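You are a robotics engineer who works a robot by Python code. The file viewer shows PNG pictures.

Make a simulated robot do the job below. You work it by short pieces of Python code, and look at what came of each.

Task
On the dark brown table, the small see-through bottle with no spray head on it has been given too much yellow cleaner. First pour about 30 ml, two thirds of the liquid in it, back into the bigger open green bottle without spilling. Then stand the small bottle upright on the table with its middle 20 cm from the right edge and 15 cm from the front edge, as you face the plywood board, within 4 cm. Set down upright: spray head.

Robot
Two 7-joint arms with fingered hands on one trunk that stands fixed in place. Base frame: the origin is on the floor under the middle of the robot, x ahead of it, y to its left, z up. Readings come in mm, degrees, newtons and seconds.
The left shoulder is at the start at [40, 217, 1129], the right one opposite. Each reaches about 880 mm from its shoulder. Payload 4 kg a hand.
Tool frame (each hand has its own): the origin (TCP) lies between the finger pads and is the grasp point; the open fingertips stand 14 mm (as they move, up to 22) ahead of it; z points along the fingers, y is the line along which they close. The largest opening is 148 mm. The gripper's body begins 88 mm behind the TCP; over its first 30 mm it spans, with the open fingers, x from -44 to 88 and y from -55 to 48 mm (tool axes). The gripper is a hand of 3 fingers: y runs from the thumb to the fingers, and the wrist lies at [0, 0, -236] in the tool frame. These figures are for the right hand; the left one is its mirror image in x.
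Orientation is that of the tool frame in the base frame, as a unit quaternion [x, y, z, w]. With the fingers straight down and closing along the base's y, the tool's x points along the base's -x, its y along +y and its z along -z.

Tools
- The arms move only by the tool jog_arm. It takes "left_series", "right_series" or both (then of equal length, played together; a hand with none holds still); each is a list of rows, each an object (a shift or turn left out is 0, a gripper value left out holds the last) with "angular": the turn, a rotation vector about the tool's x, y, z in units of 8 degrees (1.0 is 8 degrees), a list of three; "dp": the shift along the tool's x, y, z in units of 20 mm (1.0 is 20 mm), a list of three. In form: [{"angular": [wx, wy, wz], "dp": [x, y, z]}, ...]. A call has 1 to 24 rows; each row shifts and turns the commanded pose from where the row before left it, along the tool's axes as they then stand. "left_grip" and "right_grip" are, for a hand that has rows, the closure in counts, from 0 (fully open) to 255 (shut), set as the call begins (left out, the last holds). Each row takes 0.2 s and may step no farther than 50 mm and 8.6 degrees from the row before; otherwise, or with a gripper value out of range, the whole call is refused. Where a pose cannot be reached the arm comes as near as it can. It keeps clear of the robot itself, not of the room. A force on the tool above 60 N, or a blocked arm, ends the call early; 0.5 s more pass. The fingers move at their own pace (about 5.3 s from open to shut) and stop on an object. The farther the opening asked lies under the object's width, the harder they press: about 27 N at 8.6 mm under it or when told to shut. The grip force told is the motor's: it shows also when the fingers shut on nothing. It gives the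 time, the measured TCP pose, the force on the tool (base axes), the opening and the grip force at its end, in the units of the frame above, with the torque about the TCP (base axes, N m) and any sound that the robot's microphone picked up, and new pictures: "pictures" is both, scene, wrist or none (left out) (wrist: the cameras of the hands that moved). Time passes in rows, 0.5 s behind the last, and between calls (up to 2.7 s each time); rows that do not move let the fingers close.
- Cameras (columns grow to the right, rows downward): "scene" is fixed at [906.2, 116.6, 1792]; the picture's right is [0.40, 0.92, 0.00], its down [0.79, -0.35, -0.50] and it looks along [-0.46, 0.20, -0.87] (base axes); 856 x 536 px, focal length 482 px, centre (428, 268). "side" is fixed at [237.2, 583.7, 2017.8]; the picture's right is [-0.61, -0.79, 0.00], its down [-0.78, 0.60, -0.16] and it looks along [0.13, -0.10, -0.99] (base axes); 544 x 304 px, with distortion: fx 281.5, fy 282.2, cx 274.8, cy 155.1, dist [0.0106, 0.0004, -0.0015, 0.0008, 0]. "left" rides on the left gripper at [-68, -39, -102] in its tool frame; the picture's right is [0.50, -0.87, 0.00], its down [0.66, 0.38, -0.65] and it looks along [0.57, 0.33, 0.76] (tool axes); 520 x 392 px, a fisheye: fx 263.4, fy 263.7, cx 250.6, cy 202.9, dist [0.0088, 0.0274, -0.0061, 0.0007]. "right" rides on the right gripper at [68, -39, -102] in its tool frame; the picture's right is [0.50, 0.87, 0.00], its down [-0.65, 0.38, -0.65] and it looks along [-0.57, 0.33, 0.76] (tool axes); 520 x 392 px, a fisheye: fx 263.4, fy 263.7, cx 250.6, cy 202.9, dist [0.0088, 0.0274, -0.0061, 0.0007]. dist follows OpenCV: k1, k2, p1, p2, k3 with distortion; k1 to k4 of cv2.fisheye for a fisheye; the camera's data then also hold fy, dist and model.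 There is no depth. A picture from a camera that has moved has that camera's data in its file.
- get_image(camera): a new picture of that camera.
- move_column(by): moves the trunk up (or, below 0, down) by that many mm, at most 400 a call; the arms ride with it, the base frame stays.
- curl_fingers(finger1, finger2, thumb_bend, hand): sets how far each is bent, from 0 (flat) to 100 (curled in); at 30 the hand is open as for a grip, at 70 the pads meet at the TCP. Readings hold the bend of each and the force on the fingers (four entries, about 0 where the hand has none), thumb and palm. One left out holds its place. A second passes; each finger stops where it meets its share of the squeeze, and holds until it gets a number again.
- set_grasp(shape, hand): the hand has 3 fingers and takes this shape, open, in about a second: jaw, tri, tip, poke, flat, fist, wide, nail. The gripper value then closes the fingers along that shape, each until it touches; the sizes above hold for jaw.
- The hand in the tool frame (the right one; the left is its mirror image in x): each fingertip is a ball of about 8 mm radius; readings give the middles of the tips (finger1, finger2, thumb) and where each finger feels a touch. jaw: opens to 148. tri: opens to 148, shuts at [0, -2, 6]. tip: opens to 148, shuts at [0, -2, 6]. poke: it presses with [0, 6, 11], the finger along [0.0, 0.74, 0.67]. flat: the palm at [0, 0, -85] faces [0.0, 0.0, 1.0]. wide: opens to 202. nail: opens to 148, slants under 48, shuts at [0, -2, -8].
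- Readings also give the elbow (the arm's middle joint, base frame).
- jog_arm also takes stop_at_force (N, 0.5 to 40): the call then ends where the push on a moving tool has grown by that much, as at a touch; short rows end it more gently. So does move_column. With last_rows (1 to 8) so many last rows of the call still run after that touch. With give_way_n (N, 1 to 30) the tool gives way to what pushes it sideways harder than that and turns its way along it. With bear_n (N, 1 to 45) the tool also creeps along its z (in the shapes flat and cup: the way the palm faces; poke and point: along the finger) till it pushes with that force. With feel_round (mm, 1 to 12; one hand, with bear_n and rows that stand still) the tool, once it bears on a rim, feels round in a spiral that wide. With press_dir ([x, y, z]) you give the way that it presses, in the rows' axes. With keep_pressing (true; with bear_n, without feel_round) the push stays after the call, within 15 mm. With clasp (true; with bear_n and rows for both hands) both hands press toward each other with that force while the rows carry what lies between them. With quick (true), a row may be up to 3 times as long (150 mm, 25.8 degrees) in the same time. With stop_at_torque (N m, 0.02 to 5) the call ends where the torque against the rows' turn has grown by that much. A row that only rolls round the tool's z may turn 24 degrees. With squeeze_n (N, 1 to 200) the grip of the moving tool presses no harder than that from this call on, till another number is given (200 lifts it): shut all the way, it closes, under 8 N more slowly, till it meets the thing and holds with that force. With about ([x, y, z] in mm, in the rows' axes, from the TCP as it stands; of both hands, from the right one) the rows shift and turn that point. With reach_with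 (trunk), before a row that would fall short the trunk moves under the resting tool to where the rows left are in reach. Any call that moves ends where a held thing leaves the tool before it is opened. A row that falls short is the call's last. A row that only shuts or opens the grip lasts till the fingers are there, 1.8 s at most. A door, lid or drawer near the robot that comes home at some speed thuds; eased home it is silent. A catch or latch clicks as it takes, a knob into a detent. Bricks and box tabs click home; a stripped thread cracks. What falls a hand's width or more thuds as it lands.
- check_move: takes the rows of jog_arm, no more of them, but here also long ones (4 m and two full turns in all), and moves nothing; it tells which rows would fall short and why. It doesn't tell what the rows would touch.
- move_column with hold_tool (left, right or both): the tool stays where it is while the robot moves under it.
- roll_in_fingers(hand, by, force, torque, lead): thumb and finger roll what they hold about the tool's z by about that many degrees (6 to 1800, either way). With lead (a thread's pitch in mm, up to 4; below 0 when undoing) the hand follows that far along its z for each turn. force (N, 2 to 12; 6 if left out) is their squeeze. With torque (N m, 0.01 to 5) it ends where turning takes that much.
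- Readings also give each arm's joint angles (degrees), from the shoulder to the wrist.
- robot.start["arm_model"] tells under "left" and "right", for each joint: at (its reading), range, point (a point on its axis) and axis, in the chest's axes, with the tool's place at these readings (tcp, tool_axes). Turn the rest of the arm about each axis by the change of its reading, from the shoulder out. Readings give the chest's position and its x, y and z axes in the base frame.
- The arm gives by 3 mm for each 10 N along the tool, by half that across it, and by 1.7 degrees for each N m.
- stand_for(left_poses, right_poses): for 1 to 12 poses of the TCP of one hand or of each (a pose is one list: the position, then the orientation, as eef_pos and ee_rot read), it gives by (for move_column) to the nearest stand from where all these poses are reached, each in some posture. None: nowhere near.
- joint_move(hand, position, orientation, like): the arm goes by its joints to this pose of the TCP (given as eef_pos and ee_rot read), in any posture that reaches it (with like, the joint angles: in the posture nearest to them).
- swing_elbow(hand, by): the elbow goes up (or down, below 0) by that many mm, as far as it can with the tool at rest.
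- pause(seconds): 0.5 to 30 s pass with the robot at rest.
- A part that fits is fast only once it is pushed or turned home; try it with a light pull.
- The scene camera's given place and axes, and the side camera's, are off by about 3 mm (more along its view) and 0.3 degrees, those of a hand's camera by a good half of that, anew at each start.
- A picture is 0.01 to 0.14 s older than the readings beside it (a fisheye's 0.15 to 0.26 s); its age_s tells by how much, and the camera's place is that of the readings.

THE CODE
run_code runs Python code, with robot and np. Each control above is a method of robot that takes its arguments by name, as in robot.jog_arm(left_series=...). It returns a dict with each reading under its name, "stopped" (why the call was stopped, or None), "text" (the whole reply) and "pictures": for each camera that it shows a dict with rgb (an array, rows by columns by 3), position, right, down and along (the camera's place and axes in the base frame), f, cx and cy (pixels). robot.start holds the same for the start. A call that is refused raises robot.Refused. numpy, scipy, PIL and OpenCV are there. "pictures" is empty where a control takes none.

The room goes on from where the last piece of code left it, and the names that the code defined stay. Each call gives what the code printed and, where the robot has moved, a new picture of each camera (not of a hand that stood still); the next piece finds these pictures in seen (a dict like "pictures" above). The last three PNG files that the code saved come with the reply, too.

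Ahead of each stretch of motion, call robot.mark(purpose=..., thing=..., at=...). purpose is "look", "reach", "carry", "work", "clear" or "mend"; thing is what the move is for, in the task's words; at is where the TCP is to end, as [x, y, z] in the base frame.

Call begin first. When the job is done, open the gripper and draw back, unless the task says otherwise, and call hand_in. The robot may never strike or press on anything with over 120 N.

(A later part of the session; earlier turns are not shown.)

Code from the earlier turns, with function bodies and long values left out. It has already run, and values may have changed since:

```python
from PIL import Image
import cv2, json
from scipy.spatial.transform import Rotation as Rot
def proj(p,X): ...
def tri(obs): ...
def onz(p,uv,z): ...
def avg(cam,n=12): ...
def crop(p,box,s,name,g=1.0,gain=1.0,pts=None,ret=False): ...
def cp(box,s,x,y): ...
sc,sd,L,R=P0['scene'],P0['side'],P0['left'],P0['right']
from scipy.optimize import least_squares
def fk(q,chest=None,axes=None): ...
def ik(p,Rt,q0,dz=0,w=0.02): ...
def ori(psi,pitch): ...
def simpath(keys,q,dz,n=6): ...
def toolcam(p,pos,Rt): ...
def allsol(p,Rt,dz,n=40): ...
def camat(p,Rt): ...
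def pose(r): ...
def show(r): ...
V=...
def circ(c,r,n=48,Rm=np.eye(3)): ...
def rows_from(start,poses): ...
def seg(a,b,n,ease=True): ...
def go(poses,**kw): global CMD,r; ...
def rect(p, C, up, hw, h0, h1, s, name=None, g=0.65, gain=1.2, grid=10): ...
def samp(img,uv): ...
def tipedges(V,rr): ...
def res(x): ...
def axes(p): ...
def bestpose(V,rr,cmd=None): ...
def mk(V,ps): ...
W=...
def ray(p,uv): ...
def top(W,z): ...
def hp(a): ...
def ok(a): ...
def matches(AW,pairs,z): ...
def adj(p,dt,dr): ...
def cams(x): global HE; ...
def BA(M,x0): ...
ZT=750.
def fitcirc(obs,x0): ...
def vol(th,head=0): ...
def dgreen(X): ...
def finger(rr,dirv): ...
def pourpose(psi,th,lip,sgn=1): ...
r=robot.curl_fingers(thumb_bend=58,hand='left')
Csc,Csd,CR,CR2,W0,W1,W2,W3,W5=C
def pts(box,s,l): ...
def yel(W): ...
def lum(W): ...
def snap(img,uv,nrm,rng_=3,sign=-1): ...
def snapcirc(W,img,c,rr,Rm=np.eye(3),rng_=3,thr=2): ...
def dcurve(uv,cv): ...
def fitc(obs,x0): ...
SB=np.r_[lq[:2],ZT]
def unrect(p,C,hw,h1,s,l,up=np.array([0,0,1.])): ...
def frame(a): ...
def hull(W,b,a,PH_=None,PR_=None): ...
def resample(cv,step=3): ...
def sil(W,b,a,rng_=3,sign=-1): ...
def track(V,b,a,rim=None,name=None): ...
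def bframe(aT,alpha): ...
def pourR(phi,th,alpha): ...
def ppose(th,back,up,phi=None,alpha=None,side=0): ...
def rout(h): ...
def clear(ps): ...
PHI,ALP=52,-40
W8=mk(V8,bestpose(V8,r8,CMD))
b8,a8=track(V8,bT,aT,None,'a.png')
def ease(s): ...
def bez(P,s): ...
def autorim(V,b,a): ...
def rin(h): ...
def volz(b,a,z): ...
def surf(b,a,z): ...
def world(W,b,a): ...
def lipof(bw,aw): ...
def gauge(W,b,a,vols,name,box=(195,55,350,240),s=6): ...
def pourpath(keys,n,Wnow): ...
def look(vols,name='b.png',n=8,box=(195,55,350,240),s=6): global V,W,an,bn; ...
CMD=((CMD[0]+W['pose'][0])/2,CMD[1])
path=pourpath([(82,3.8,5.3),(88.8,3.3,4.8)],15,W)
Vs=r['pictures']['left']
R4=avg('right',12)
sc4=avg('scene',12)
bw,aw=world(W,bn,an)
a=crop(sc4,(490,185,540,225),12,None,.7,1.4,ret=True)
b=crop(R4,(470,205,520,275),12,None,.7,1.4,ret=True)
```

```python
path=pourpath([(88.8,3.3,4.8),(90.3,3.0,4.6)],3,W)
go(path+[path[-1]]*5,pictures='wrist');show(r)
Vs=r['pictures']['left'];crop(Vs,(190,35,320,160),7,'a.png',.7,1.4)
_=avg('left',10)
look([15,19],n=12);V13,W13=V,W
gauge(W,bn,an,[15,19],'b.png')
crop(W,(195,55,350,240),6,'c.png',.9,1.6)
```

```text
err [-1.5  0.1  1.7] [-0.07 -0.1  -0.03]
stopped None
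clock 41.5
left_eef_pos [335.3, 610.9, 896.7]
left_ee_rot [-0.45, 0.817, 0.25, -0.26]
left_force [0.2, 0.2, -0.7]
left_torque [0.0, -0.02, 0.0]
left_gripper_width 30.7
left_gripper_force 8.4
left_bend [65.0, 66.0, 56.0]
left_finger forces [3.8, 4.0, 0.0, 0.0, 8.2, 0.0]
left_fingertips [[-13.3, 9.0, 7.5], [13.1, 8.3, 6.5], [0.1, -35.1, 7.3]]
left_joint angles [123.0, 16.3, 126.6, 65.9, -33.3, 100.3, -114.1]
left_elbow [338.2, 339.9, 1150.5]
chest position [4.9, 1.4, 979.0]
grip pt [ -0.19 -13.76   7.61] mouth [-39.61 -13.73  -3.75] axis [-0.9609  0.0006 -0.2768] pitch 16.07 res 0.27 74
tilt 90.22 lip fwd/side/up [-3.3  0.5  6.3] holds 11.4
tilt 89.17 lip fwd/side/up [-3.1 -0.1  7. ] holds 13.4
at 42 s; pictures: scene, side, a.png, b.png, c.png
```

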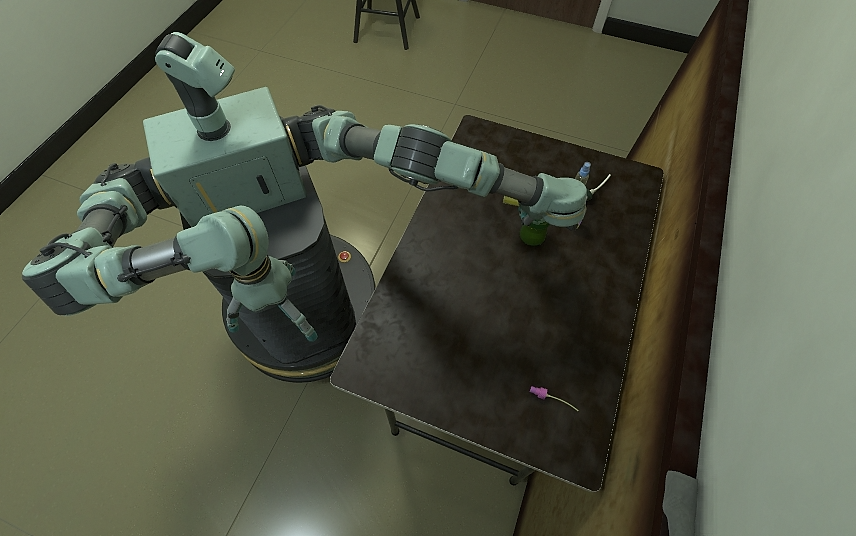

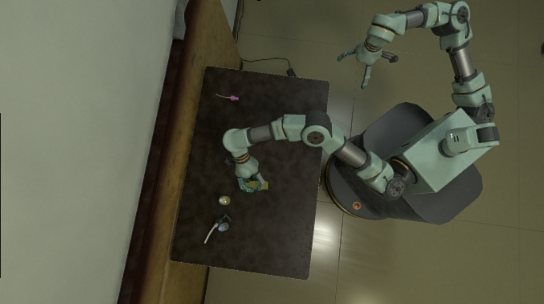

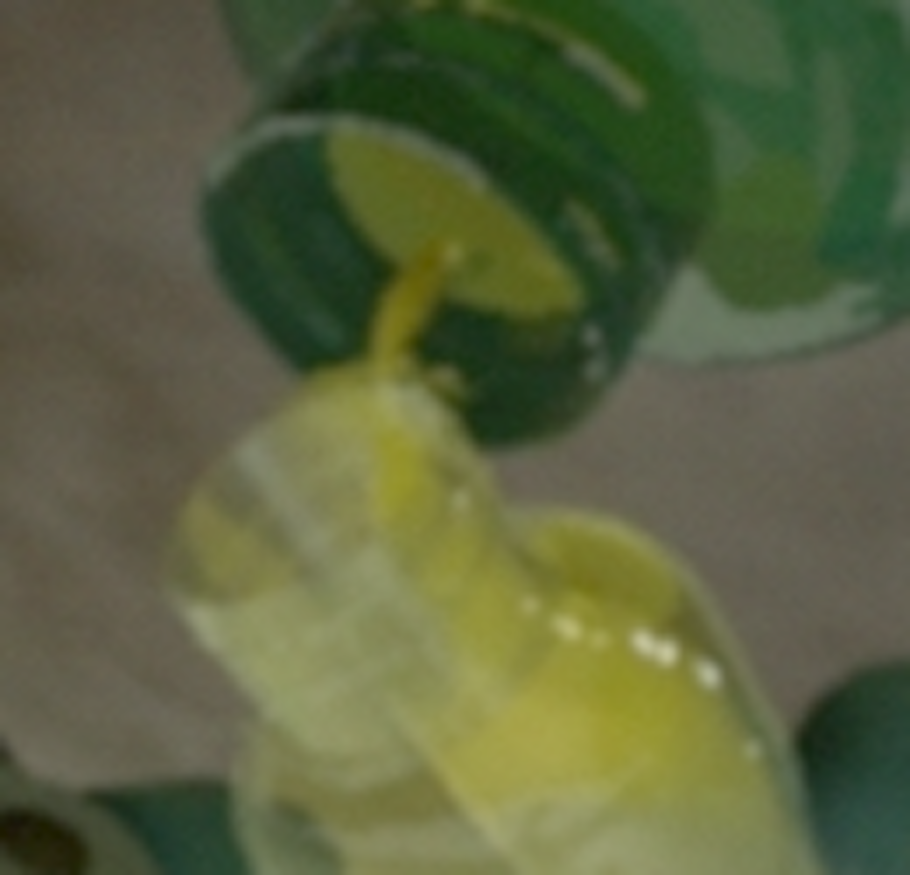

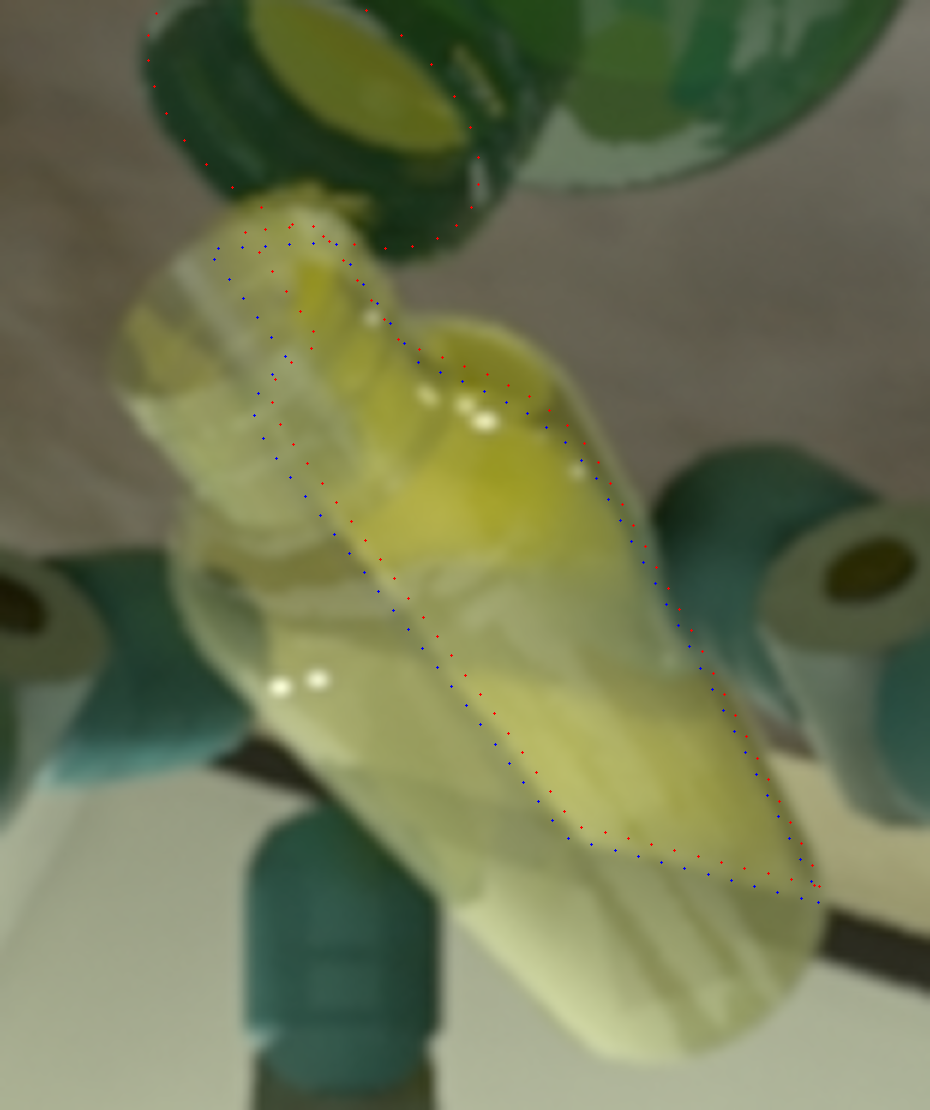

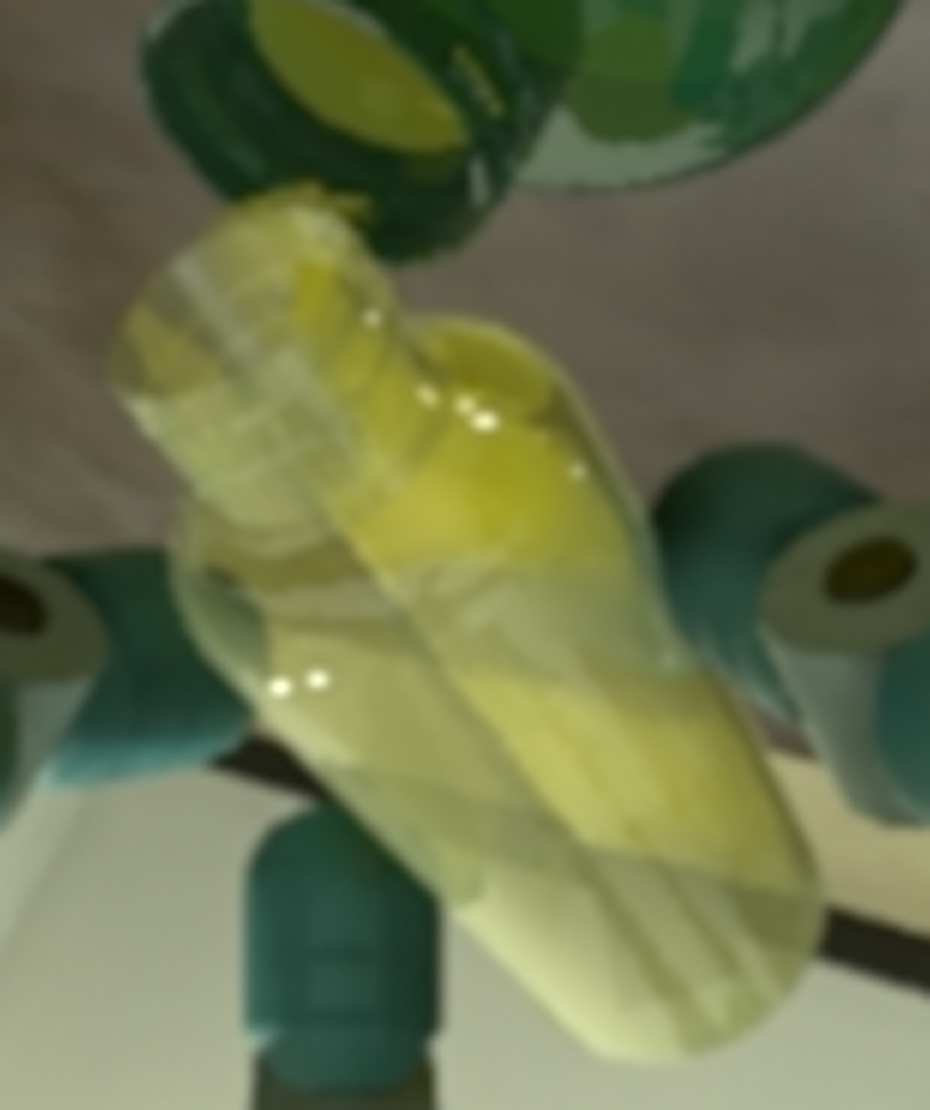

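```python
# table edges on the calibrated scene and side views
U=np.array([.7071,-.7071,0]);Vv=np.array([.7071,.7071,0]);FR0=np.array([528,35,ZT])
def tabview(W,s=1.):
    uu,vv=np.meshgrid(np.arange(-950,60,s),np.arange(660,-60,-s));X=FR0+uu[...,None]*U+vv[...,None]*Vv
    uv=proj(W,X.reshape(-1,3)).reshape(*uu.shape,2).astype(np.float32);return cv2.remap(W['f32'].astype(np.float32),uv[...,0],uv[...,1],cv2.INTER_CUBIC)
for nm,Wc in (('scene',Csc),('side',Csd),('right',CR)):
    img=lum(Wc);ts=np.arange(-25,25,.5)
    def edge(P,d): v=samp(img,proj(Wc,P+ts[:,None]*d));return ts[np.gradient(v).argmax()]
    print(nm,'right edge u',[float(edge(FR0+v*Vv,U)) for v in (50,120,200,280,350)],'front edge -v',[float(edge(FR0+u*U,-Vv)) for u in (-50,-90,-150,-200,-700,-830)])
Image.fromarray((255*(np.clip(tabview(Csc),0,255)/255)**.6).astype(np.uint8)).save('a.png')
CMD=((CMD[0]+W['pose'][0])/2,CMD[1])
n=24;path=[];st=ppose(90.3,3,4.6);dp=CMD[0]-st[0]
for s in ease(np.linspace(0,1,n+1)[1:]):
    th=90.3+(0.8-90.3)*s;w=max(0,(60-th)/60)**2
    back=np.interp(th,[0,20,40,52,62,71,91],[60,38,17,8,4.5,3,3]);up=np.interp(th,[0,20,40,52,62,71,82,91],[58,53,41,30,20,12.5,7,4.6])
    p,Rm=ppose(th,back,up,PHI+10*w,ALP,side=-22*w);path.append((p+dp*(1-s),Rm))
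cl=np.array([clear(p) for p in path]);print(cl.min(0),cl[:,3]);print(np.array([p[0] for p in path[::2]]).round())
print(robot.check_move(left_series=rows_from(CMD,path))['text'])
q=simpath([CMD]+path[3::4],np.array(r['left_joint angles']),-150,n=3)
for d_ in (-100,-50,0,50,100,150): q,e,pt=ik(*path[-1],q,d_);print(d_,q.round(),pt[3].round())
for psi in (0,20,40):
    print(psi);simpath([path[-1],(np.array([450,460,870.]),ori((102+psi)/2,16)),(np.array([490,295,800.]),ori(psi,16))],q,150,n=10)
```

```text
scene right edge u [3.0, 3.0, 3.5, 2.5, 2.5] front edge -v [-2.5, -2.5, 16.0, -1.5, -2.0, -1.5]
side right edge u [3.0, 1.5, 15.0, 2.5, 3.0] front edge -v [-1.5, -1.5, -24.0, -17.5, 9.0, -2.0]
right right edge u [1.5, 1.5, 1.5, 1.5, 2.5] front edge -v [-2.0, -2.0, -1.5, -1.5, -3.0, -1.0]
[26.1 46.  17.8  4.5 97.8] [ 4.6  4.8  4.8  4.6  4.5  4.5  4.5  5.7  7.6 10.2 13.4 17.4 21.  24.5 27.9 28.2 28.  27.  25.9 25.  24.4 24.1 23.8 23.7]
[[336. 610. 895.]
 [335. 609. 894.]
 [334. 608. 891.]
 [333. 606. 889.]
 [332. 604. 890.]
 [330. 601. 892.]
 [329. 595. 893.]
 [328. 586. 892.]
 [330. 578. 892.]
 [333. 571. 889.]
 [338. 565. 887.]
 [341. 561. 887.]]
every row is in reach
left fingertips at the last pose, as now bent (base frame): [[331.0, 568.0, 897.0], [334.0, 561.0, 872.0], [375.0, 574.0, 884.0]]
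[335. 609. 892.] [ 125.   12.  126.   74.  -27.   87. -103.] 0.0 elbow [ 338.  320. 1166.] wrist [ 472.  547. 1073.]
[332. 605. 890.] [128.   4. 124.  91. -16.  61. -86.] 0.0 elbow [ 336.  269. 1189.] wrist [ 438.  503. 1073.]
[329. 598. 893.] [127.  -6. 120. 108.  -2.  33. -68.] 0.0 elbow [ 340.  206. 1189.] wrist [ 397.  447. 1060.]
[329. 582. 892.] [119. -16. 117. 120.  13.  12. -50.] 0.0 elbow [ 358.  140. 1144.] wrist [ 374.  391. 1021.]
[336. 568. 888.] [113. -22. 120. 124. -53.  10.  37.] 0.1 elbow [ 366.  105. 1103.] wrist [378. 353. 976.]
[342. 560. 886.] [113. -22. 126. 122. -72.  23.  59.] 0.0 elbow [ 367.  103. 1099.] wrist [389. 338. 950.]
-100 [105. -22. 126. 121. -71.  21.  67.] [ 380.  104. 1101.]
-50 [ 97. -21. 127. 118. -70.  21.  72.] [ 388.  107. 1107.]
0 [ 91. -20. 129. 113. -68.  23.  75.] [ 391.  115. 1117.]
50 [ 85. -18. 131. 107. -67.  27.  75.] [ 390.  125. 1130.]
100 [ 80. -16. 133. 100. -65.  31.  74.] [ 387.  138. 1145.]
150 [ 74. -13. 136.  92. -63.  36.  72.] [ 379.  154. 1159.]
0
[450. 460. 870.] [  70.  -22.  139.  106. -145.   67.  121.] 0.0 elbow [ 356.   99. 1139.] wrist [307. 284. 935.]
[490. 295. 800.] [  33.  -22.  100.   85. -163.   98.  124.] 44.0 elbow [226. 108. 984.] wrist [269. 338. 831.]
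20
[450. 460. 870.] [  74.  -22.  143.  101. -129.   58.  111.] 0.0 elbow [ 364.   97. 1160.] wrist [340. 262. 935.]
[490. 295. 800.] [  59.  -22.  146.   88. -163.   95.   95.] 30.7 elbow [ 323.   96. 1082.] wrist [288. 224. 836.]
40
[450. 460. 870.] [  76.  -22.  144.   95. -109.   51.   98.] 0.0 elbow [ 368.   97. 1171.] wrist [376. 246. 935.]
[490. 295. 800.] [  59.  -22.  146.   78. -141.   80.   94.] 61.3 elbow [ 322.   96. 1080.] wrist [324. 202. 822.]
at 42 s; pictures: scene, side, a.png
```

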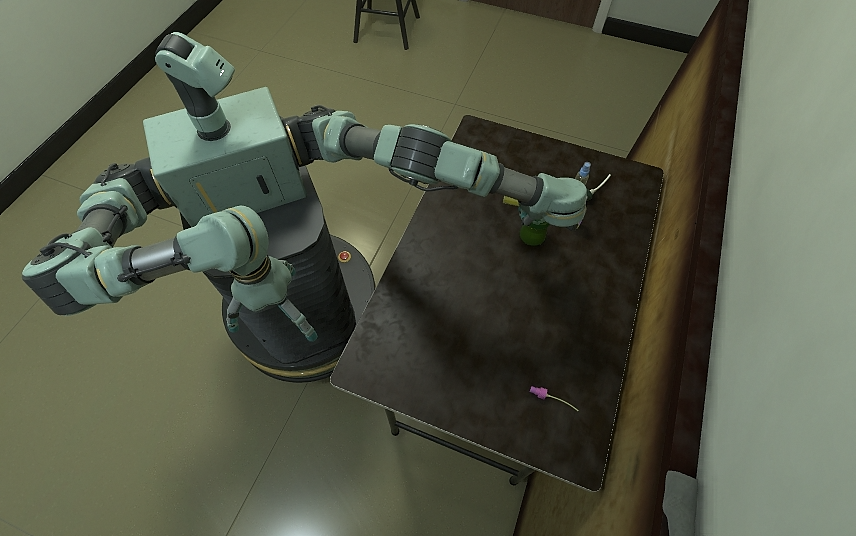

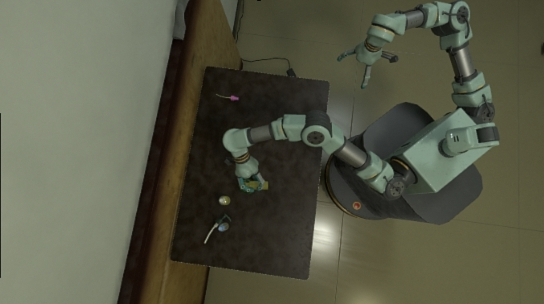

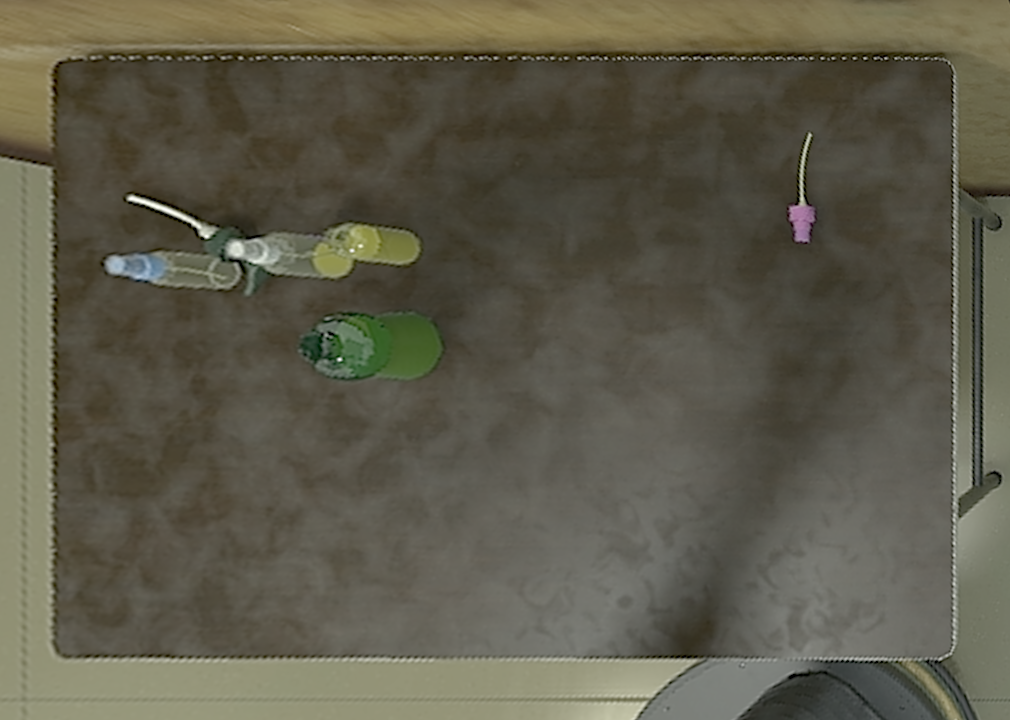

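```python
TG=FR0-197*U+152*Vv;print(TG)
n=24;path=[]
for s in ease(np.linspace(0,1,n+1)[1:]):
    th=90.3+(1.0-90.3)*s;w=max(0,(72-th)/71)**1.5
    back=np.interp(th,[0,20,40,52,62,71,91],[62,42,21,10,4.5,3,3]);up=np.interp(th,[0,20,40,52,62,71,82,91],[58,53,41,30,20,12.5,7,4.6])
    p,Rm=ppose(th,back,up,PHI+22*w,ALP,side=-62*max(0,(65-th)/64)**1.6);path.append((p+dp*(1-s),Rm))
cl=np.array([clear(p) for p in path]);print(cl.min(0));print(np.array([p[0] for p in path[1::2]]).round())
print(robot.check_move(left_series=rows_from(CMD,path))['text'])
q=simpath([CMD]+path[3::4],np.array(r['left_joint angles']),-150,n=3)
for d_ in (-50,50,130): q,e,pt=ik(*path[-1],q,d_);print(d_,q.round(),pt[3].round())
for q3 in (60,20):
    q_,e,pt=ik(*path[-1],np.array([45,-5,q3,60,30,60,-10.]),130);print('swing',q_.round(),pt[3].round())
    for psi in (0,20,40):
        print(psi);simpath([path[-1],(np.array([470,470,870.]),ori((114+psi)/2,16)),(np.array([492,294,800.]),ori(psi,16))],q_,130,n=10)
```

```text
[496.1805 281.7779 750.    ]
[26.1 46.  17.8  4.5 97.8]
[[336. 610. 895.]
 [335. 609. 892.]
 [334. 607. 890.]
 [333. 605. 890.]
 [334. 599. 891.]
 [337. 588. 893.]
 [344. 576. 893.]
 [355. 564. 892.]
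 [368. 555. 890.]
 [381. 549. 888.]
 [392. 545. 887.]
 [398. 544. 886.]]
every row is in reach
left fingertips at the last pose, as now bent (base frame): [[386.0, 549.0, 896.0], [390.0, 542.0, 872.0], [427.0, 564.0, 884.0]]
[335. 609. 892.] [ 125.   12.  126.   74.  -27.   87. -103.] 0.0 elbow [ 338.  320. 1165.] wrist [ 472.  547. 1073.]
[333. 605. 890.] [128.   4. 123.  90. -16.  62. -86.] 0.0 elbow [ 337.  270. 1188.] wrist [ 439.  504. 1073.]
[337. 588. 893.] [125.  -7. 120. 104.  -3.  41. -66.] 0.0 elbow [ 348.  199. 1177.] wrist [ 417.  443. 1060.]
[355. 564. 892.] [114. -19. 113. 110.   8.  33. -47.] 0.0 elbow [ 368.  124. 1111.] wrist [ 428.  382. 1022.]
[381. 549. 888.] [110. -22. 118. 105. -19.  39.  -6.] 0.0 elbow [ 373.  105. 1083.] wrist [464. 347. 976.]
[398. 544. 886.] [105. -22. 119.  99. -28.  48.   6.] 0.0 elbow [ 379.  105. 1059.] wrist [491. 337. 950.]
-50 [ 94. -20. 121.  95. -24.  47.  15.] [ 391.  115. 1087.]
50 [ 81. -17. 122.  84. -22.  50.  21.] [ 389.  133. 1112.]
130 [ 72. -14. 122.  71. -22.  56.  24.] [ 377.  157. 1131.]
swing [ 46. -17.  72.  71.  33.  72. -17.] [ 305.  140. 1019.]
0
[470. 470. 870.] [  8. -17.  32. 103. 111.  40. -59.] 0.0 elbow [113. 129. 912.] wrist [347. 280. 935.]
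[492. 294. 800.] [-13.  18.  -6. 101. 157.  17. -58.] 0.0 elbow [ -8. 327. 914.] wrist [266. 294. 865.]
20
[470. 470. 870.] [ 15. -22.  38.  97.  91.  42. -46.] 0.0 elbow [154. 100. 932.] wrist [382. 261. 935.]
[492. 294. 800.] [-10.  -5.   6. 101. 131.  24. -55.] 0.0 elbow [  3. 186. 897.] wrist [279. 216. 865.]
40
[470. 470. 870.] [ 21. -22.  39.  90.  73.  52. -36.] 0.0 elbow [184.  98. 945.] wrist [419. 249. 935.]
[492. 294. 800.] [ -3. -20.  13.  93.  88.  33. -29.] 0.0 elbow [ 49.  96. 914.] wrist [319. 148. 865.]
swing [ 39. -13.  56.  71.  43.  83. -27.] [279. 159. 989.]
0
[470. 470. 870.] [  8. -17.  32. 103. 111.  40. -59.] 0.0 elbow [113. 129. 912.] wrist [347. 280. 935.]
[492. 294. 800.] [-13.  18.  -6. 101. 157.  17. -58.] 0.0 elbow [ -8. 327. 914.] wrist [266. 294. 865.]
20
[470. 470. 870.] [ 15. -22.  38.  97.  91.  42. -46.] 0.0 elbow [154. 100. 932.] wrist [382. 261. 935.]
[492. 294. 800.] [-10.  -5.   6. 101. 131.  24. -55.] 0.0 elbow [  3. 186. 897.] wrist [279. 216. 865.]
40
[470. 470. 870.] [ 21. -22.  39.  90.  73.  52. -36.] 0.0 elbow [184.  98. 945.] wrist [419. 249. 935.]
[492. 294. 800.] [ -3. -20.  13.  93.  88.  33. -29.] 0.0 elbow [ 49.  96. 914.] wrist [319. 148. 865.]
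at 42 s; pictures: scene, side
```

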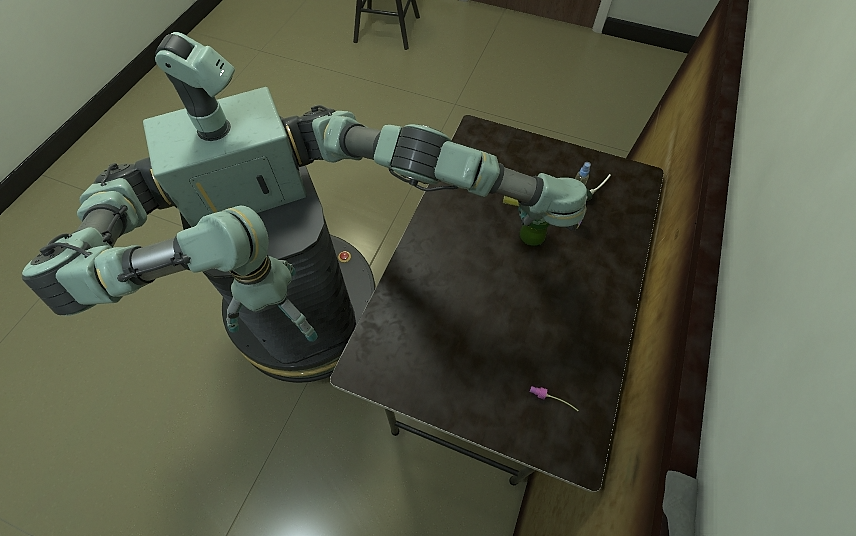

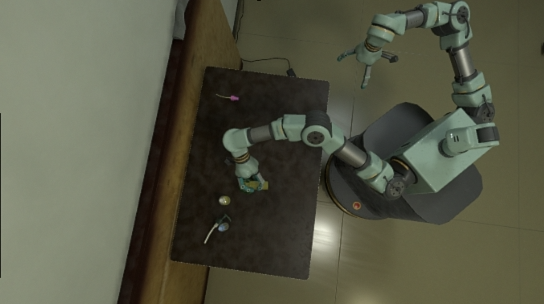

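```python
n=24;path=[]
for s in ease(np.linspace(0,1,n+1)[1:]):
    th=90.3+(1.0-90.3)*s;w=max(0,(74-th)/73)**1.3
    back=np.interp(th,[0,10,20,30,40,52,62,71,91],[22,25,25,22,17,9,4.5,3,3]);up=np.interp(th,[0,20,40,52,62,71,82,91],[66,59,44,32,21,12.5,7,4.6])
    p,Rm=ppose(th,back,up,PHI+27*w,ALP,side=-70*max(0,(65-th)/64)**1.5);path.append((p+dp*(1-s),Rm))
cl=np.array([clear(p) for p in path]);print(cl.min(0),cl[:,3]);print(np.array([p[0] for p in path[1::2]]).round())
ck=robot.check_move(left_series=rows_from(CMD,path))['text'];print(ck)
q=simpath([CMD]+path[3::4],np.array(r['left_joint angles']),-150,n=3)
if ck.startswith('every') and cl[10:].min()>10 and cl.min()>3 and fk(q)[2][3][1]>155:
    robot.mark(purpose='work',thing='end the pour, small see-through bottle back upright',at=list(path[-1][0]))
    go(path);show(r)
    V=avg('left',12);W=mk(V,bestpose(V,r));bn,an=track(V,bn,an,autorim(V,bn,an),'a.png');bw,aw=world(W,bn,an);print(aw)
    V14,W14=V,W
    im=np.hstack([rect(W,bw,aw,28,-35,105,8),rect(W5,SB,[0,0,1],28,-35,105,8)]);Image.fromarray(im).save('b.png')
```

```text
[26.1 46.  17.8  4.5 97.8] [ 4.6  4.8  4.8  4.6  4.5  4.5  4.5  6.   8.3 11.9 16.  20.6 25.2 28.4 30.4 29.6 28.9 27.6 27.1 27.5 28.2 29.2 30.4 31.2]
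[[336. 610. 895.]
 [335. 609. 892.]
 [334. 607. 890.]
 [333. 604. 890.]
 [336. 598. 892.]
 [343. 588. 895.]
 [355. 579. 896.]
 [370. 574. 897.]
 [387. 573. 897.]
 [403. 576. 895.]
 [415. 580. 895.]
 [422. 583. 894.]]
every row is in reach
left fingertips at the last pose, as now bent (base frame): [[409.0, 588.0, 904.0], [414.0, 581.0, 879.0], [449.0, 606.0, 891.0]]
[335. 609. 892.] [ 125.   12.  126.   74.  -27.   87. -103.] 0.0 elbow [ 338.  320. 1165.] wrist [ 472.  547. 1073.]
[333. 604. 890.] [127.   4. 123.  89. -16.  63. -85.] 0.0 elbow [ 338.  271. 1186.] wrist [ 442.  505. 1074.]
[343. 588. 895.] [124.  -7. 119. 101.  -4.  46. -66.] 0.0 elbow [ 352.  202. 1171.] wrist [ 431.  447. 1062.]
[370. 574. 897.] [112. -17. 111. 102.   4.  43. -46.] 0.0 elbow [ 376.  140. 1102.] wrist [ 457.  397. 1027.]
[403. 576. 895.] [ 97. -19. 101.  93.   2.  52. -30.] 0.0 elbow [ 392.  127. 1021.] wrist [503. 381. 983.]
[422. 583. 894.] [ 91. -17.  95.  84.  -1.  61. -23.] 0.0 elbow [398. 141. 981.] wrist [532. 385. 958.]
at 42 s; pictures: scene, side
```

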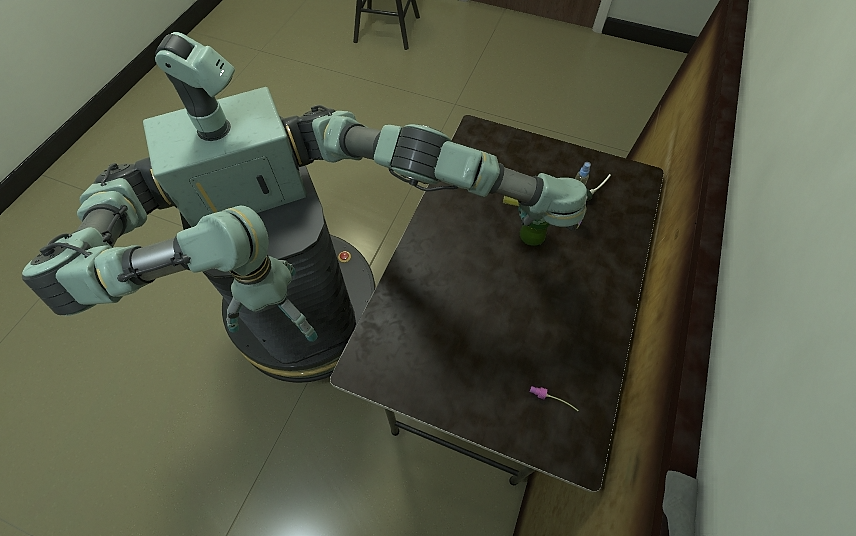

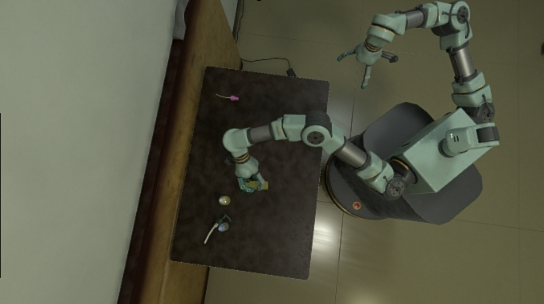

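```python
n=24;path=[]
for s in ease(np.linspace(0,1,n+1)[1:]):
    th=90.3+(1.0-90.3)*s;w=max(0,(74-th)/73)**1.3
    back=np.interp(th,[0,10,20,30,40,52,62,71,91],[-17,-12,-7,-3,0,2,3,3,3]);up=np.interp(th,[0,10,20,30,40,52,62,71,82,91],[90,88,84,74,60,41,25,14,7,4.6])
    p,Rm=ppose(th,back,up,PHI+27*w,ALP,side=-68*max(0,(65-th)/64)**1.4);path.append((p+dp*(1-s),Rm))
cl=np.array([clear(p) for p in path]);print(cl.min(0),cl[:,3]);print(np.array([p[0] for p in path[1::2]]).round())
ck=robot.check_move(left_series=rows_from(CMD,path))['text'];print(ck)
q=simpath([CMD]+path[3::4],np.array(r['left_joint angles']),-150,n=3)
if ck.startswith('every') and cl[10:].min()>10 and cl.min()>3 and fk(q)[2][3][1]>155:
    robot.mark(purpose='work',thing='end the pour, small see-through bottle back upright',at=list(path[-1][0]))
    go(path);show(r)
    V=avg('left',12);W=mk(V,bestpose(V,r));bn,an=track(V,bn,an,autorim(V,bn,an),'a.png');bw,aw=world(W,bn,an);print(aw)
    V14,W14=V,W
    im=np.hstack([rect(W,bw,aw,28,-35,105,8),rect(W5,SB,[0,0,1],28,-35,105,8)]);Image.fromarray(im).save('b.png')
```

```text
[26.1 43.8 19.   4.6 97.8] [ 4.6  4.8  4.8  4.6  4.7  4.9  5.4  7.6 10.4 14.9 18.6 21.3 23.2 23.5 23.2 22.1 21.8 22.2 24.1 27.1 30.6 33.3 35.3 36.7]
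[[336. 610. 895.]
 [335. 609. 892.]
 [334. 607. 891.]
 [334. 605. 893.]
 [339. 602. 899.]
 [351. 598. 908.]
 [365. 597. 915.]
 [382. 599. 921.]
 [398. 605. 922.]
 [412. 612. 921.]
 [422. 618. 919.]
 [427. 622. 918.]]
every row is in reach
left fingertips at the last pose, as now bent (base frame): [[414.0, 626.0, 929.0], [419.0, 619.0, 904.0], [454.0, 644.0, 916.0]]
[335. 609. 892.] [ 125.   12.  126.   74.  -27.   87. -103.] 0.0 elbow [ 338.  320. 1165.] wrist [ 472.  547. 1073.]
[334. 605. 893.] [127.   5. 123.  89. -16.  64. -86.] 0.0 elbow [ 337.  271. 1187.] wrist [ 442.  506. 1077.]
[351. 598. 908.] [124.  -5. 118.  97.  -6.  49. -67.] 0.0 elbow [ 350.  211. 1174.] wrist [ 438.  457. 1075.]
[382. 599. 921.] [113. -13. 109.  96.   0.  47. -48.] 0.0 elbow [ 377.  166. 1113.] wrist [ 468.  423. 1051.]
[412. 612. 921.] [100. -13. 100.  86.   0.  54. -33.] 0.0 elbow [ 397.  164. 1036.] wrist [ 511.  417. 1009.]
[427. 622. 918.] [ 93. -11.  94.  78.  -2.  61. -25.] 0.0 elbow [403. 179. 996.] wrist [538. 424. 982.]
err [ 1.5 -1.4  0.5] [-0.03  0.13 -0.19]
stopped None
clock 47.4
left_eef_pos [428.5, 620.4, 918.9]
left_ee_rot [0.685, -0.407, -0.521, -0.304]
left_force [-0.7, 0.8, 0.5]
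left_torque [0.02, 0.01, -0.05]
left_gripper_width 30.7
left_gripper_force 8.0
left_bend [65.0, 66.0, 56.0]
left_finger forces [3.8, 4.2, 0.1, 0.1, 8.2, 0.0]
left_fingertips [[-13.3, 9.0, 7.5], [13.1, 8.3, 6.5], [0.0, -35.5, 6.1]]
left_joint angles [93.0, -11.4, 93.5, 80.3, -0.9, 59.8, -26.2]
left_elbow [405.8, 176.6, 995.2]
chest position [5.9, 0.7, 978.9]
grip pt [ -0.07 -13.53   8.1 ] mouth [-39.78 -13.48  -2.22] axis [-0.9678  0.001  -0.2516] pitch 14.57 res 0.22 78
[-0.00400423  0.02154622  0.99975983]
at 48 s; pictures: scene, left, side, a.png, b.png
```

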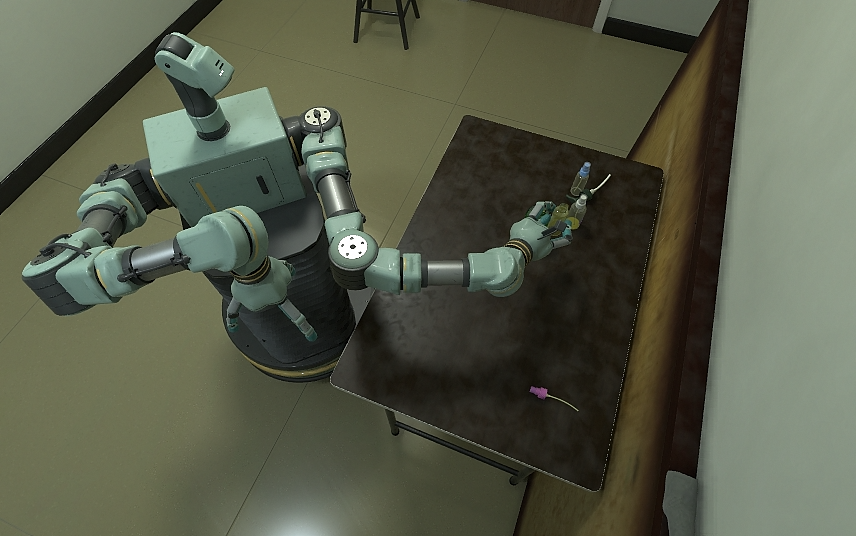

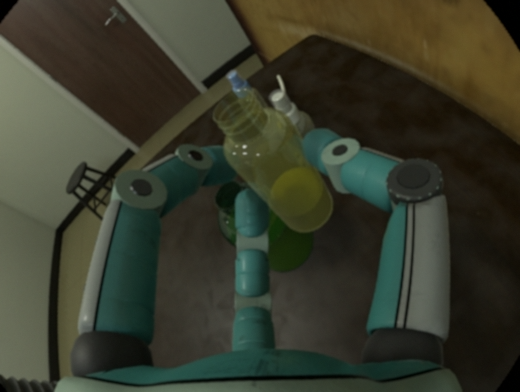

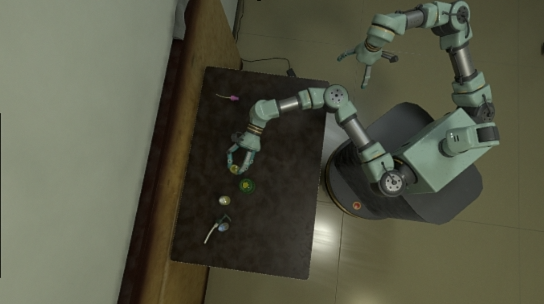

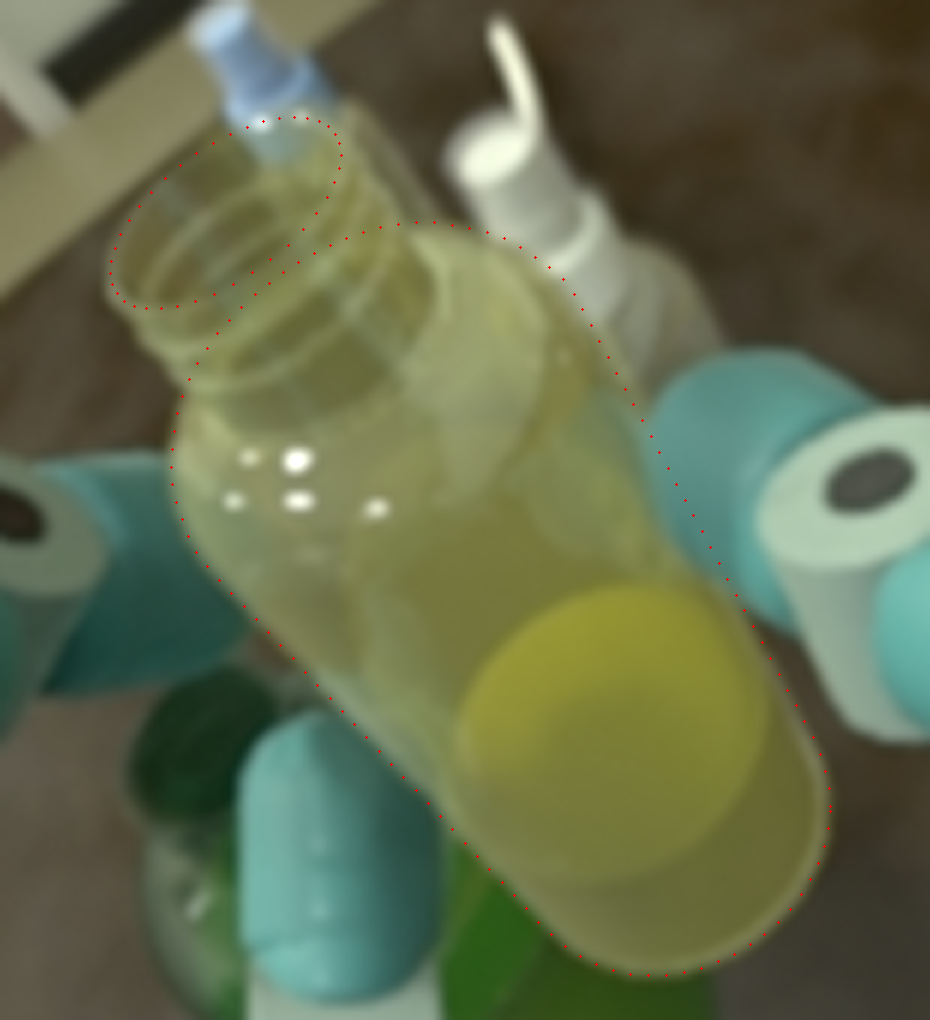

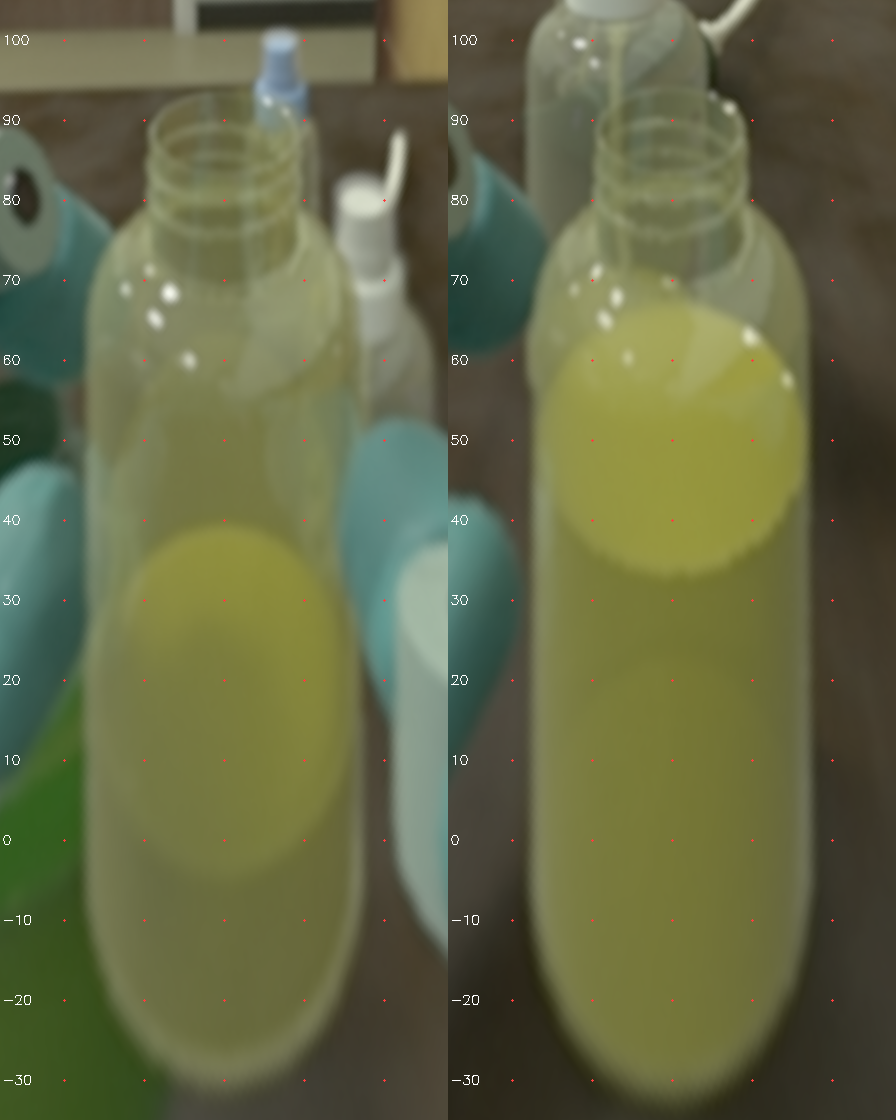

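```python
u=snapcirc(W,yel(W),bw+20*aw,16,rng_=4,thr=1.5)
s=least_squares(lambda x:dcurve(u,proj(W,circ(bw+x[0]*aw,x[1],120))),[20,16],loss='soft_l1',f_scale=.4);print('level',s.x,len(u))
b8w,a8w=world(W8,b8,a8);u8=snapcirc(W8,yel(W8),b8w+53*a8w,16.3)
s8=least_squares(lambda x:dcurve(u8,proj(W8,circ(b8w+x[0]*a8w,x[1],120))),[53,16],loss='soft_l1',f_scale=.4);print('before',s8.x)
print('left ml',45*(s.x[0]-.7)/(s8.x[0]-.7))
sc5=avg('scene',8);sd5=avg('side',8)
Image.fromarray(np.hstack([crop(p,(215,160,280,215),8,None,.6,1.3,ret=True) for p in (sd,sd5)])).save('a.png')
crop(W,(150,150,400,340),4,'b.png',.6,1.3)
CMD=(W['pose'][0],CMD[1]);bT,aT=bn.copy(),an.copy()
def placepose(psi,h=0):
    Rm=pourR(psi,0,0)[0];return TG+[0,0,h]-Rm@bT,Rm
for psi in (-20,0,20,40,60):
    ps=placepose(psi);print(psi,ps[0].round(),robot.stand_for(left_poses=[list(ps[0])+list(Rot.from_matrix(ps[1]).as_quat())])['text'])
    print('   ',robot.check_move(left_series=rows_from(CMD,seg(CMD,placepose(psi,15),20)))['text'][:700])
```

```text
level [21.23396803 16.36593828] 53
before [52.6832521  16.34860975]
left ml 17.775505074050194
-20 [493. 297. 800.] by: 0.0
    left hand would fall short: row 11, 12, 13, 14, 15, 16, 17, 18, 19, 20 (row 11: joint 4 at its end (1 is at the shoulder); short by 4.0 mm and 2.0 degrees; another posture of the arm reaches the last pose; with reach_with the robot looks for a place from which the rows are in reach)
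left fingertips at the last pose, as now bent (base frame): [[505.0, 304.0, 825.0], [498.0, 305.0, 800.0], [486.0, 264.0, 813.0]]
0 [488. 295. 800.] by: 100.0
    left hand would fall short: row 13, 14, 15, 16 (row 13: joint 4 at its end (1 is at the shoulder); short by 19.0 mm and 7.0 degrees; the last pose is in reach with the trunk moved by 50.0 mm; with reach_with the robot looks for a place from which the rows are in reach)
left fingertips at the last pose, as now bent (base frame): [[498.0, 306.0, 825.0], [490.0, 305.0, 800.0], [493.0, 262.0, 813.0]]
20 [484. 292. 800.] by: 100.0
    left hand would fall short: row 15, 16, 17, 18, 20 (row 15: joint 4 at its end (1 is at the shoulder); short by 4.0 mm and 1.0 degrees; the last pose is in reach with the trunk moved by 50.0 mm; with reach_with the robot looks for a place from which the rows are in reach)
left fingertips at the last pose, as now bent (base frame): [[489.0, 305.0, 825.0], [483.0, 302.0, 800.0], [500.0, 262.0, 813.0]]
40 [481. 287. 800.] by: 0.0
    every row is in reach
left fingertips at the last pose, as now bent (base frame): [[483.0, 302.0, 825.0], [477.0, 296.0, 800.0], [508.0, 265.0, 813.0]]
60 [481. 282. 800.] by: 0.0
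    every row is in reach
left fingertips at the last pose, as now bent (base frame): [[477.0, 296.0, 825.0], [474.0, 289.0, 800.0], [513.0, 271.0, 813.0]]
at 48 s; pictures: scene, side, a.png, b.png
```

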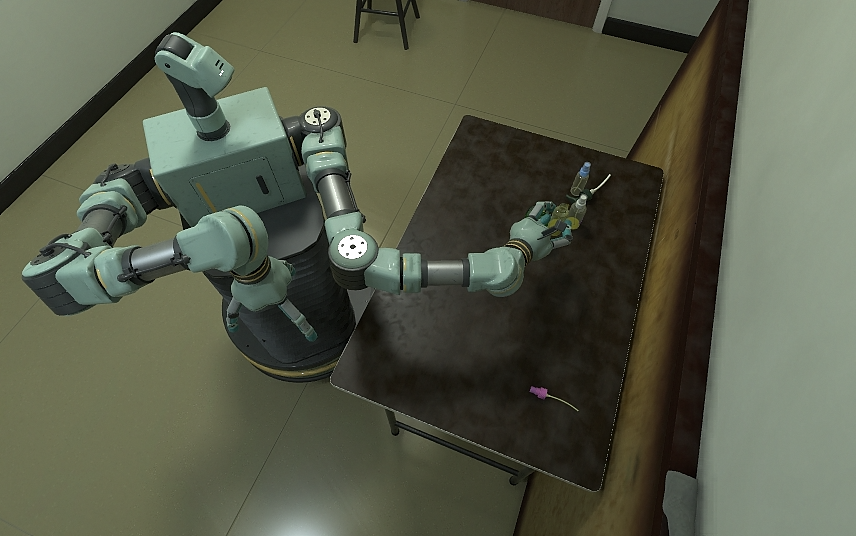

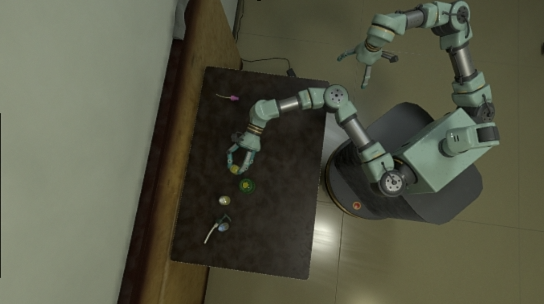

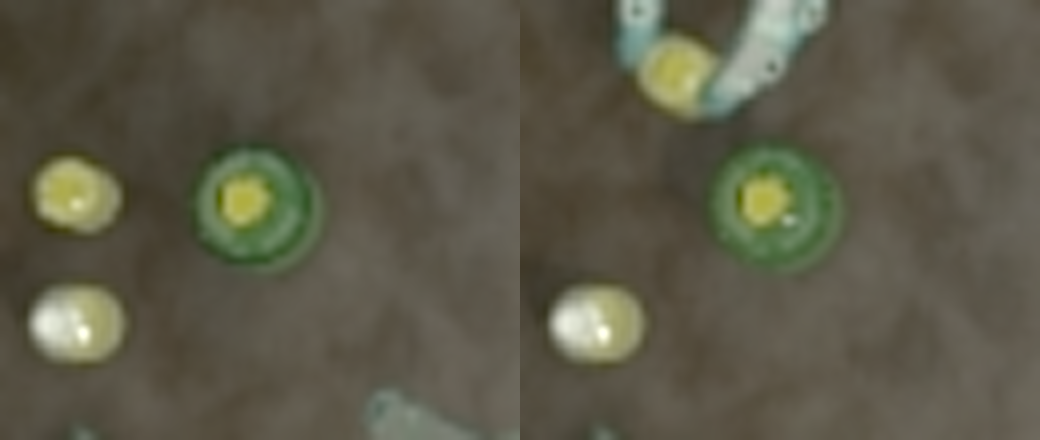

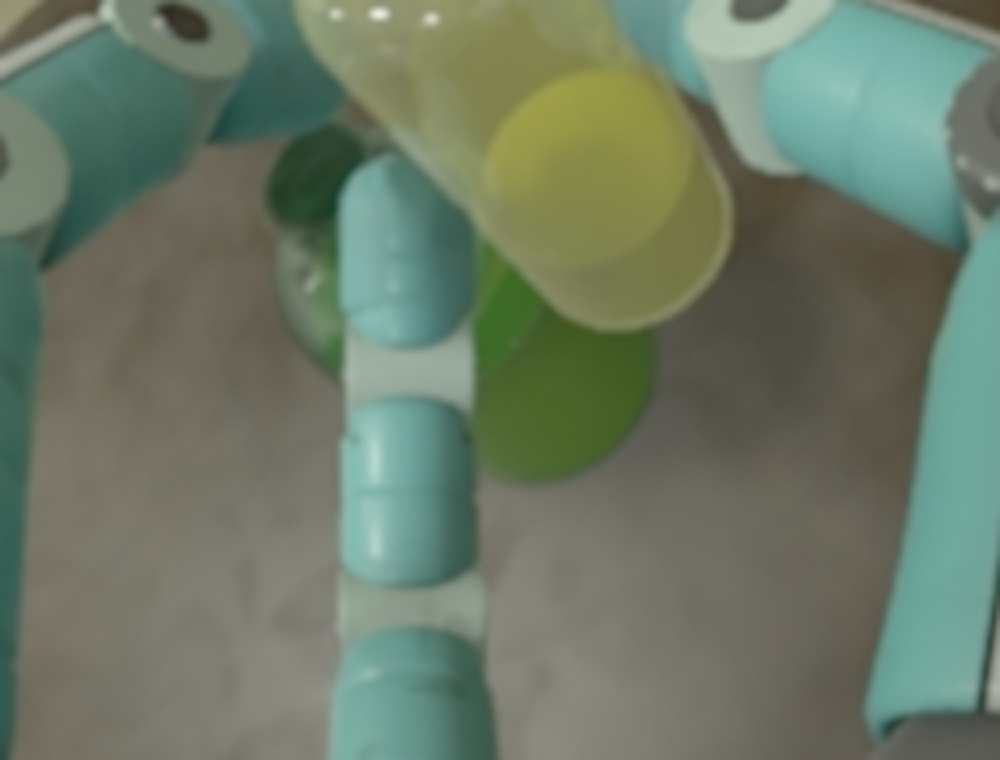

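```python
aT=a8+np.array([-0.963,-0.0107,-0.2692]);aT/=np.linalg.norm(aT);bT=np.array([-.1,-13.4,7.8])-48*aT
def arc(th):
    w=max(0,(74-th)/73)**1.3
    back=np.interp(th,[0,10,20,30,40,52,62,71,91],[-17,-12,-7,-3,0,2,3,3,3]);up=np.interp(th,[0,10,20,30,40,52,62,71,82,91],[90,88,84,74,60,41,26,16,8.5,4.8])
    return ppose(th,back,up,PHI+27*w,ALP,side=-68*max(0,(65-th)/64)**1.4)
dp=CMD[0]-arc(1.0)[0];print(dp)
path=[]
for s in ease(np.linspace(0,1,23)[1:]):
    p,Rm=arc(1+(84-1)*s);path.append((p+dp*(1-s),Rm))
cl=np.array([clear(p) for p in path]);print(cl.min(0))
ck=robot.check_move(left_series=rows_from(CMD,path))['text'];print(ck)
if ck.startswith('every') and cl.min()>4:
    robot.mark(purpose='work',thing='pour the last 3 ml of yellow cleaner into the green bottle',at=list(arc(91.9)[0]))
    go(path);show(r);look([17.5])
```

```text
[ 1.0921362  -1.99843174 -0.08793069]
[ 26.3  44.9  20.1   4.8 102.9]
every row is in reach
left fingertips at the last pose, as now bent (base frame): [[330.0, 627.0, 892.0], [319.0, 604.0, 895.0], [353.0, 597.0, 866.0]]
err [-2.   0.8  0.6] [ 0.03 -0.14  0.07]
stopped None
clock 52.5
left_eef_pos [333.3, 609.8, 894.3]
left_ee_rot [-0.47, 0.813, 0.27, -0.212]
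left_force [-0.6, -0.7, -0.2]
left_torque [0.02, -0.01, 0.0]
left_gripper_width 30.7
left_gripper_force 7.9
left_bend [65.0, 66.0, 56.0]
left_finger forces [3.8, 4.0, 0.1, 0.0, 8.3, 0.0]
left_fingertips [[-13.3, 9.0, 7.5], [13.1, 8.3, 6.5], [0.0, -35.5, 6.1]]
left_joint angles [124.8, 12.8, 124.8, 73.5, -27.0, 88.9, -106.2]
left_elbow [337.5, 320.4, 1163.0]
chest position [5.2, 1.5, 978.3]
grip pt [ -0.13 -13.66   7.85] mouth [-39.69 -13.62  -2.99] axis [-0.9645  0.001  -0.2642] pitch 15.32 res 0.25 80
tilt 83.89 lip fwd/side/up [-3.4  1.1  8. ] holds 24.3
at 53 s; pictures: scene, left, side, b.png
```

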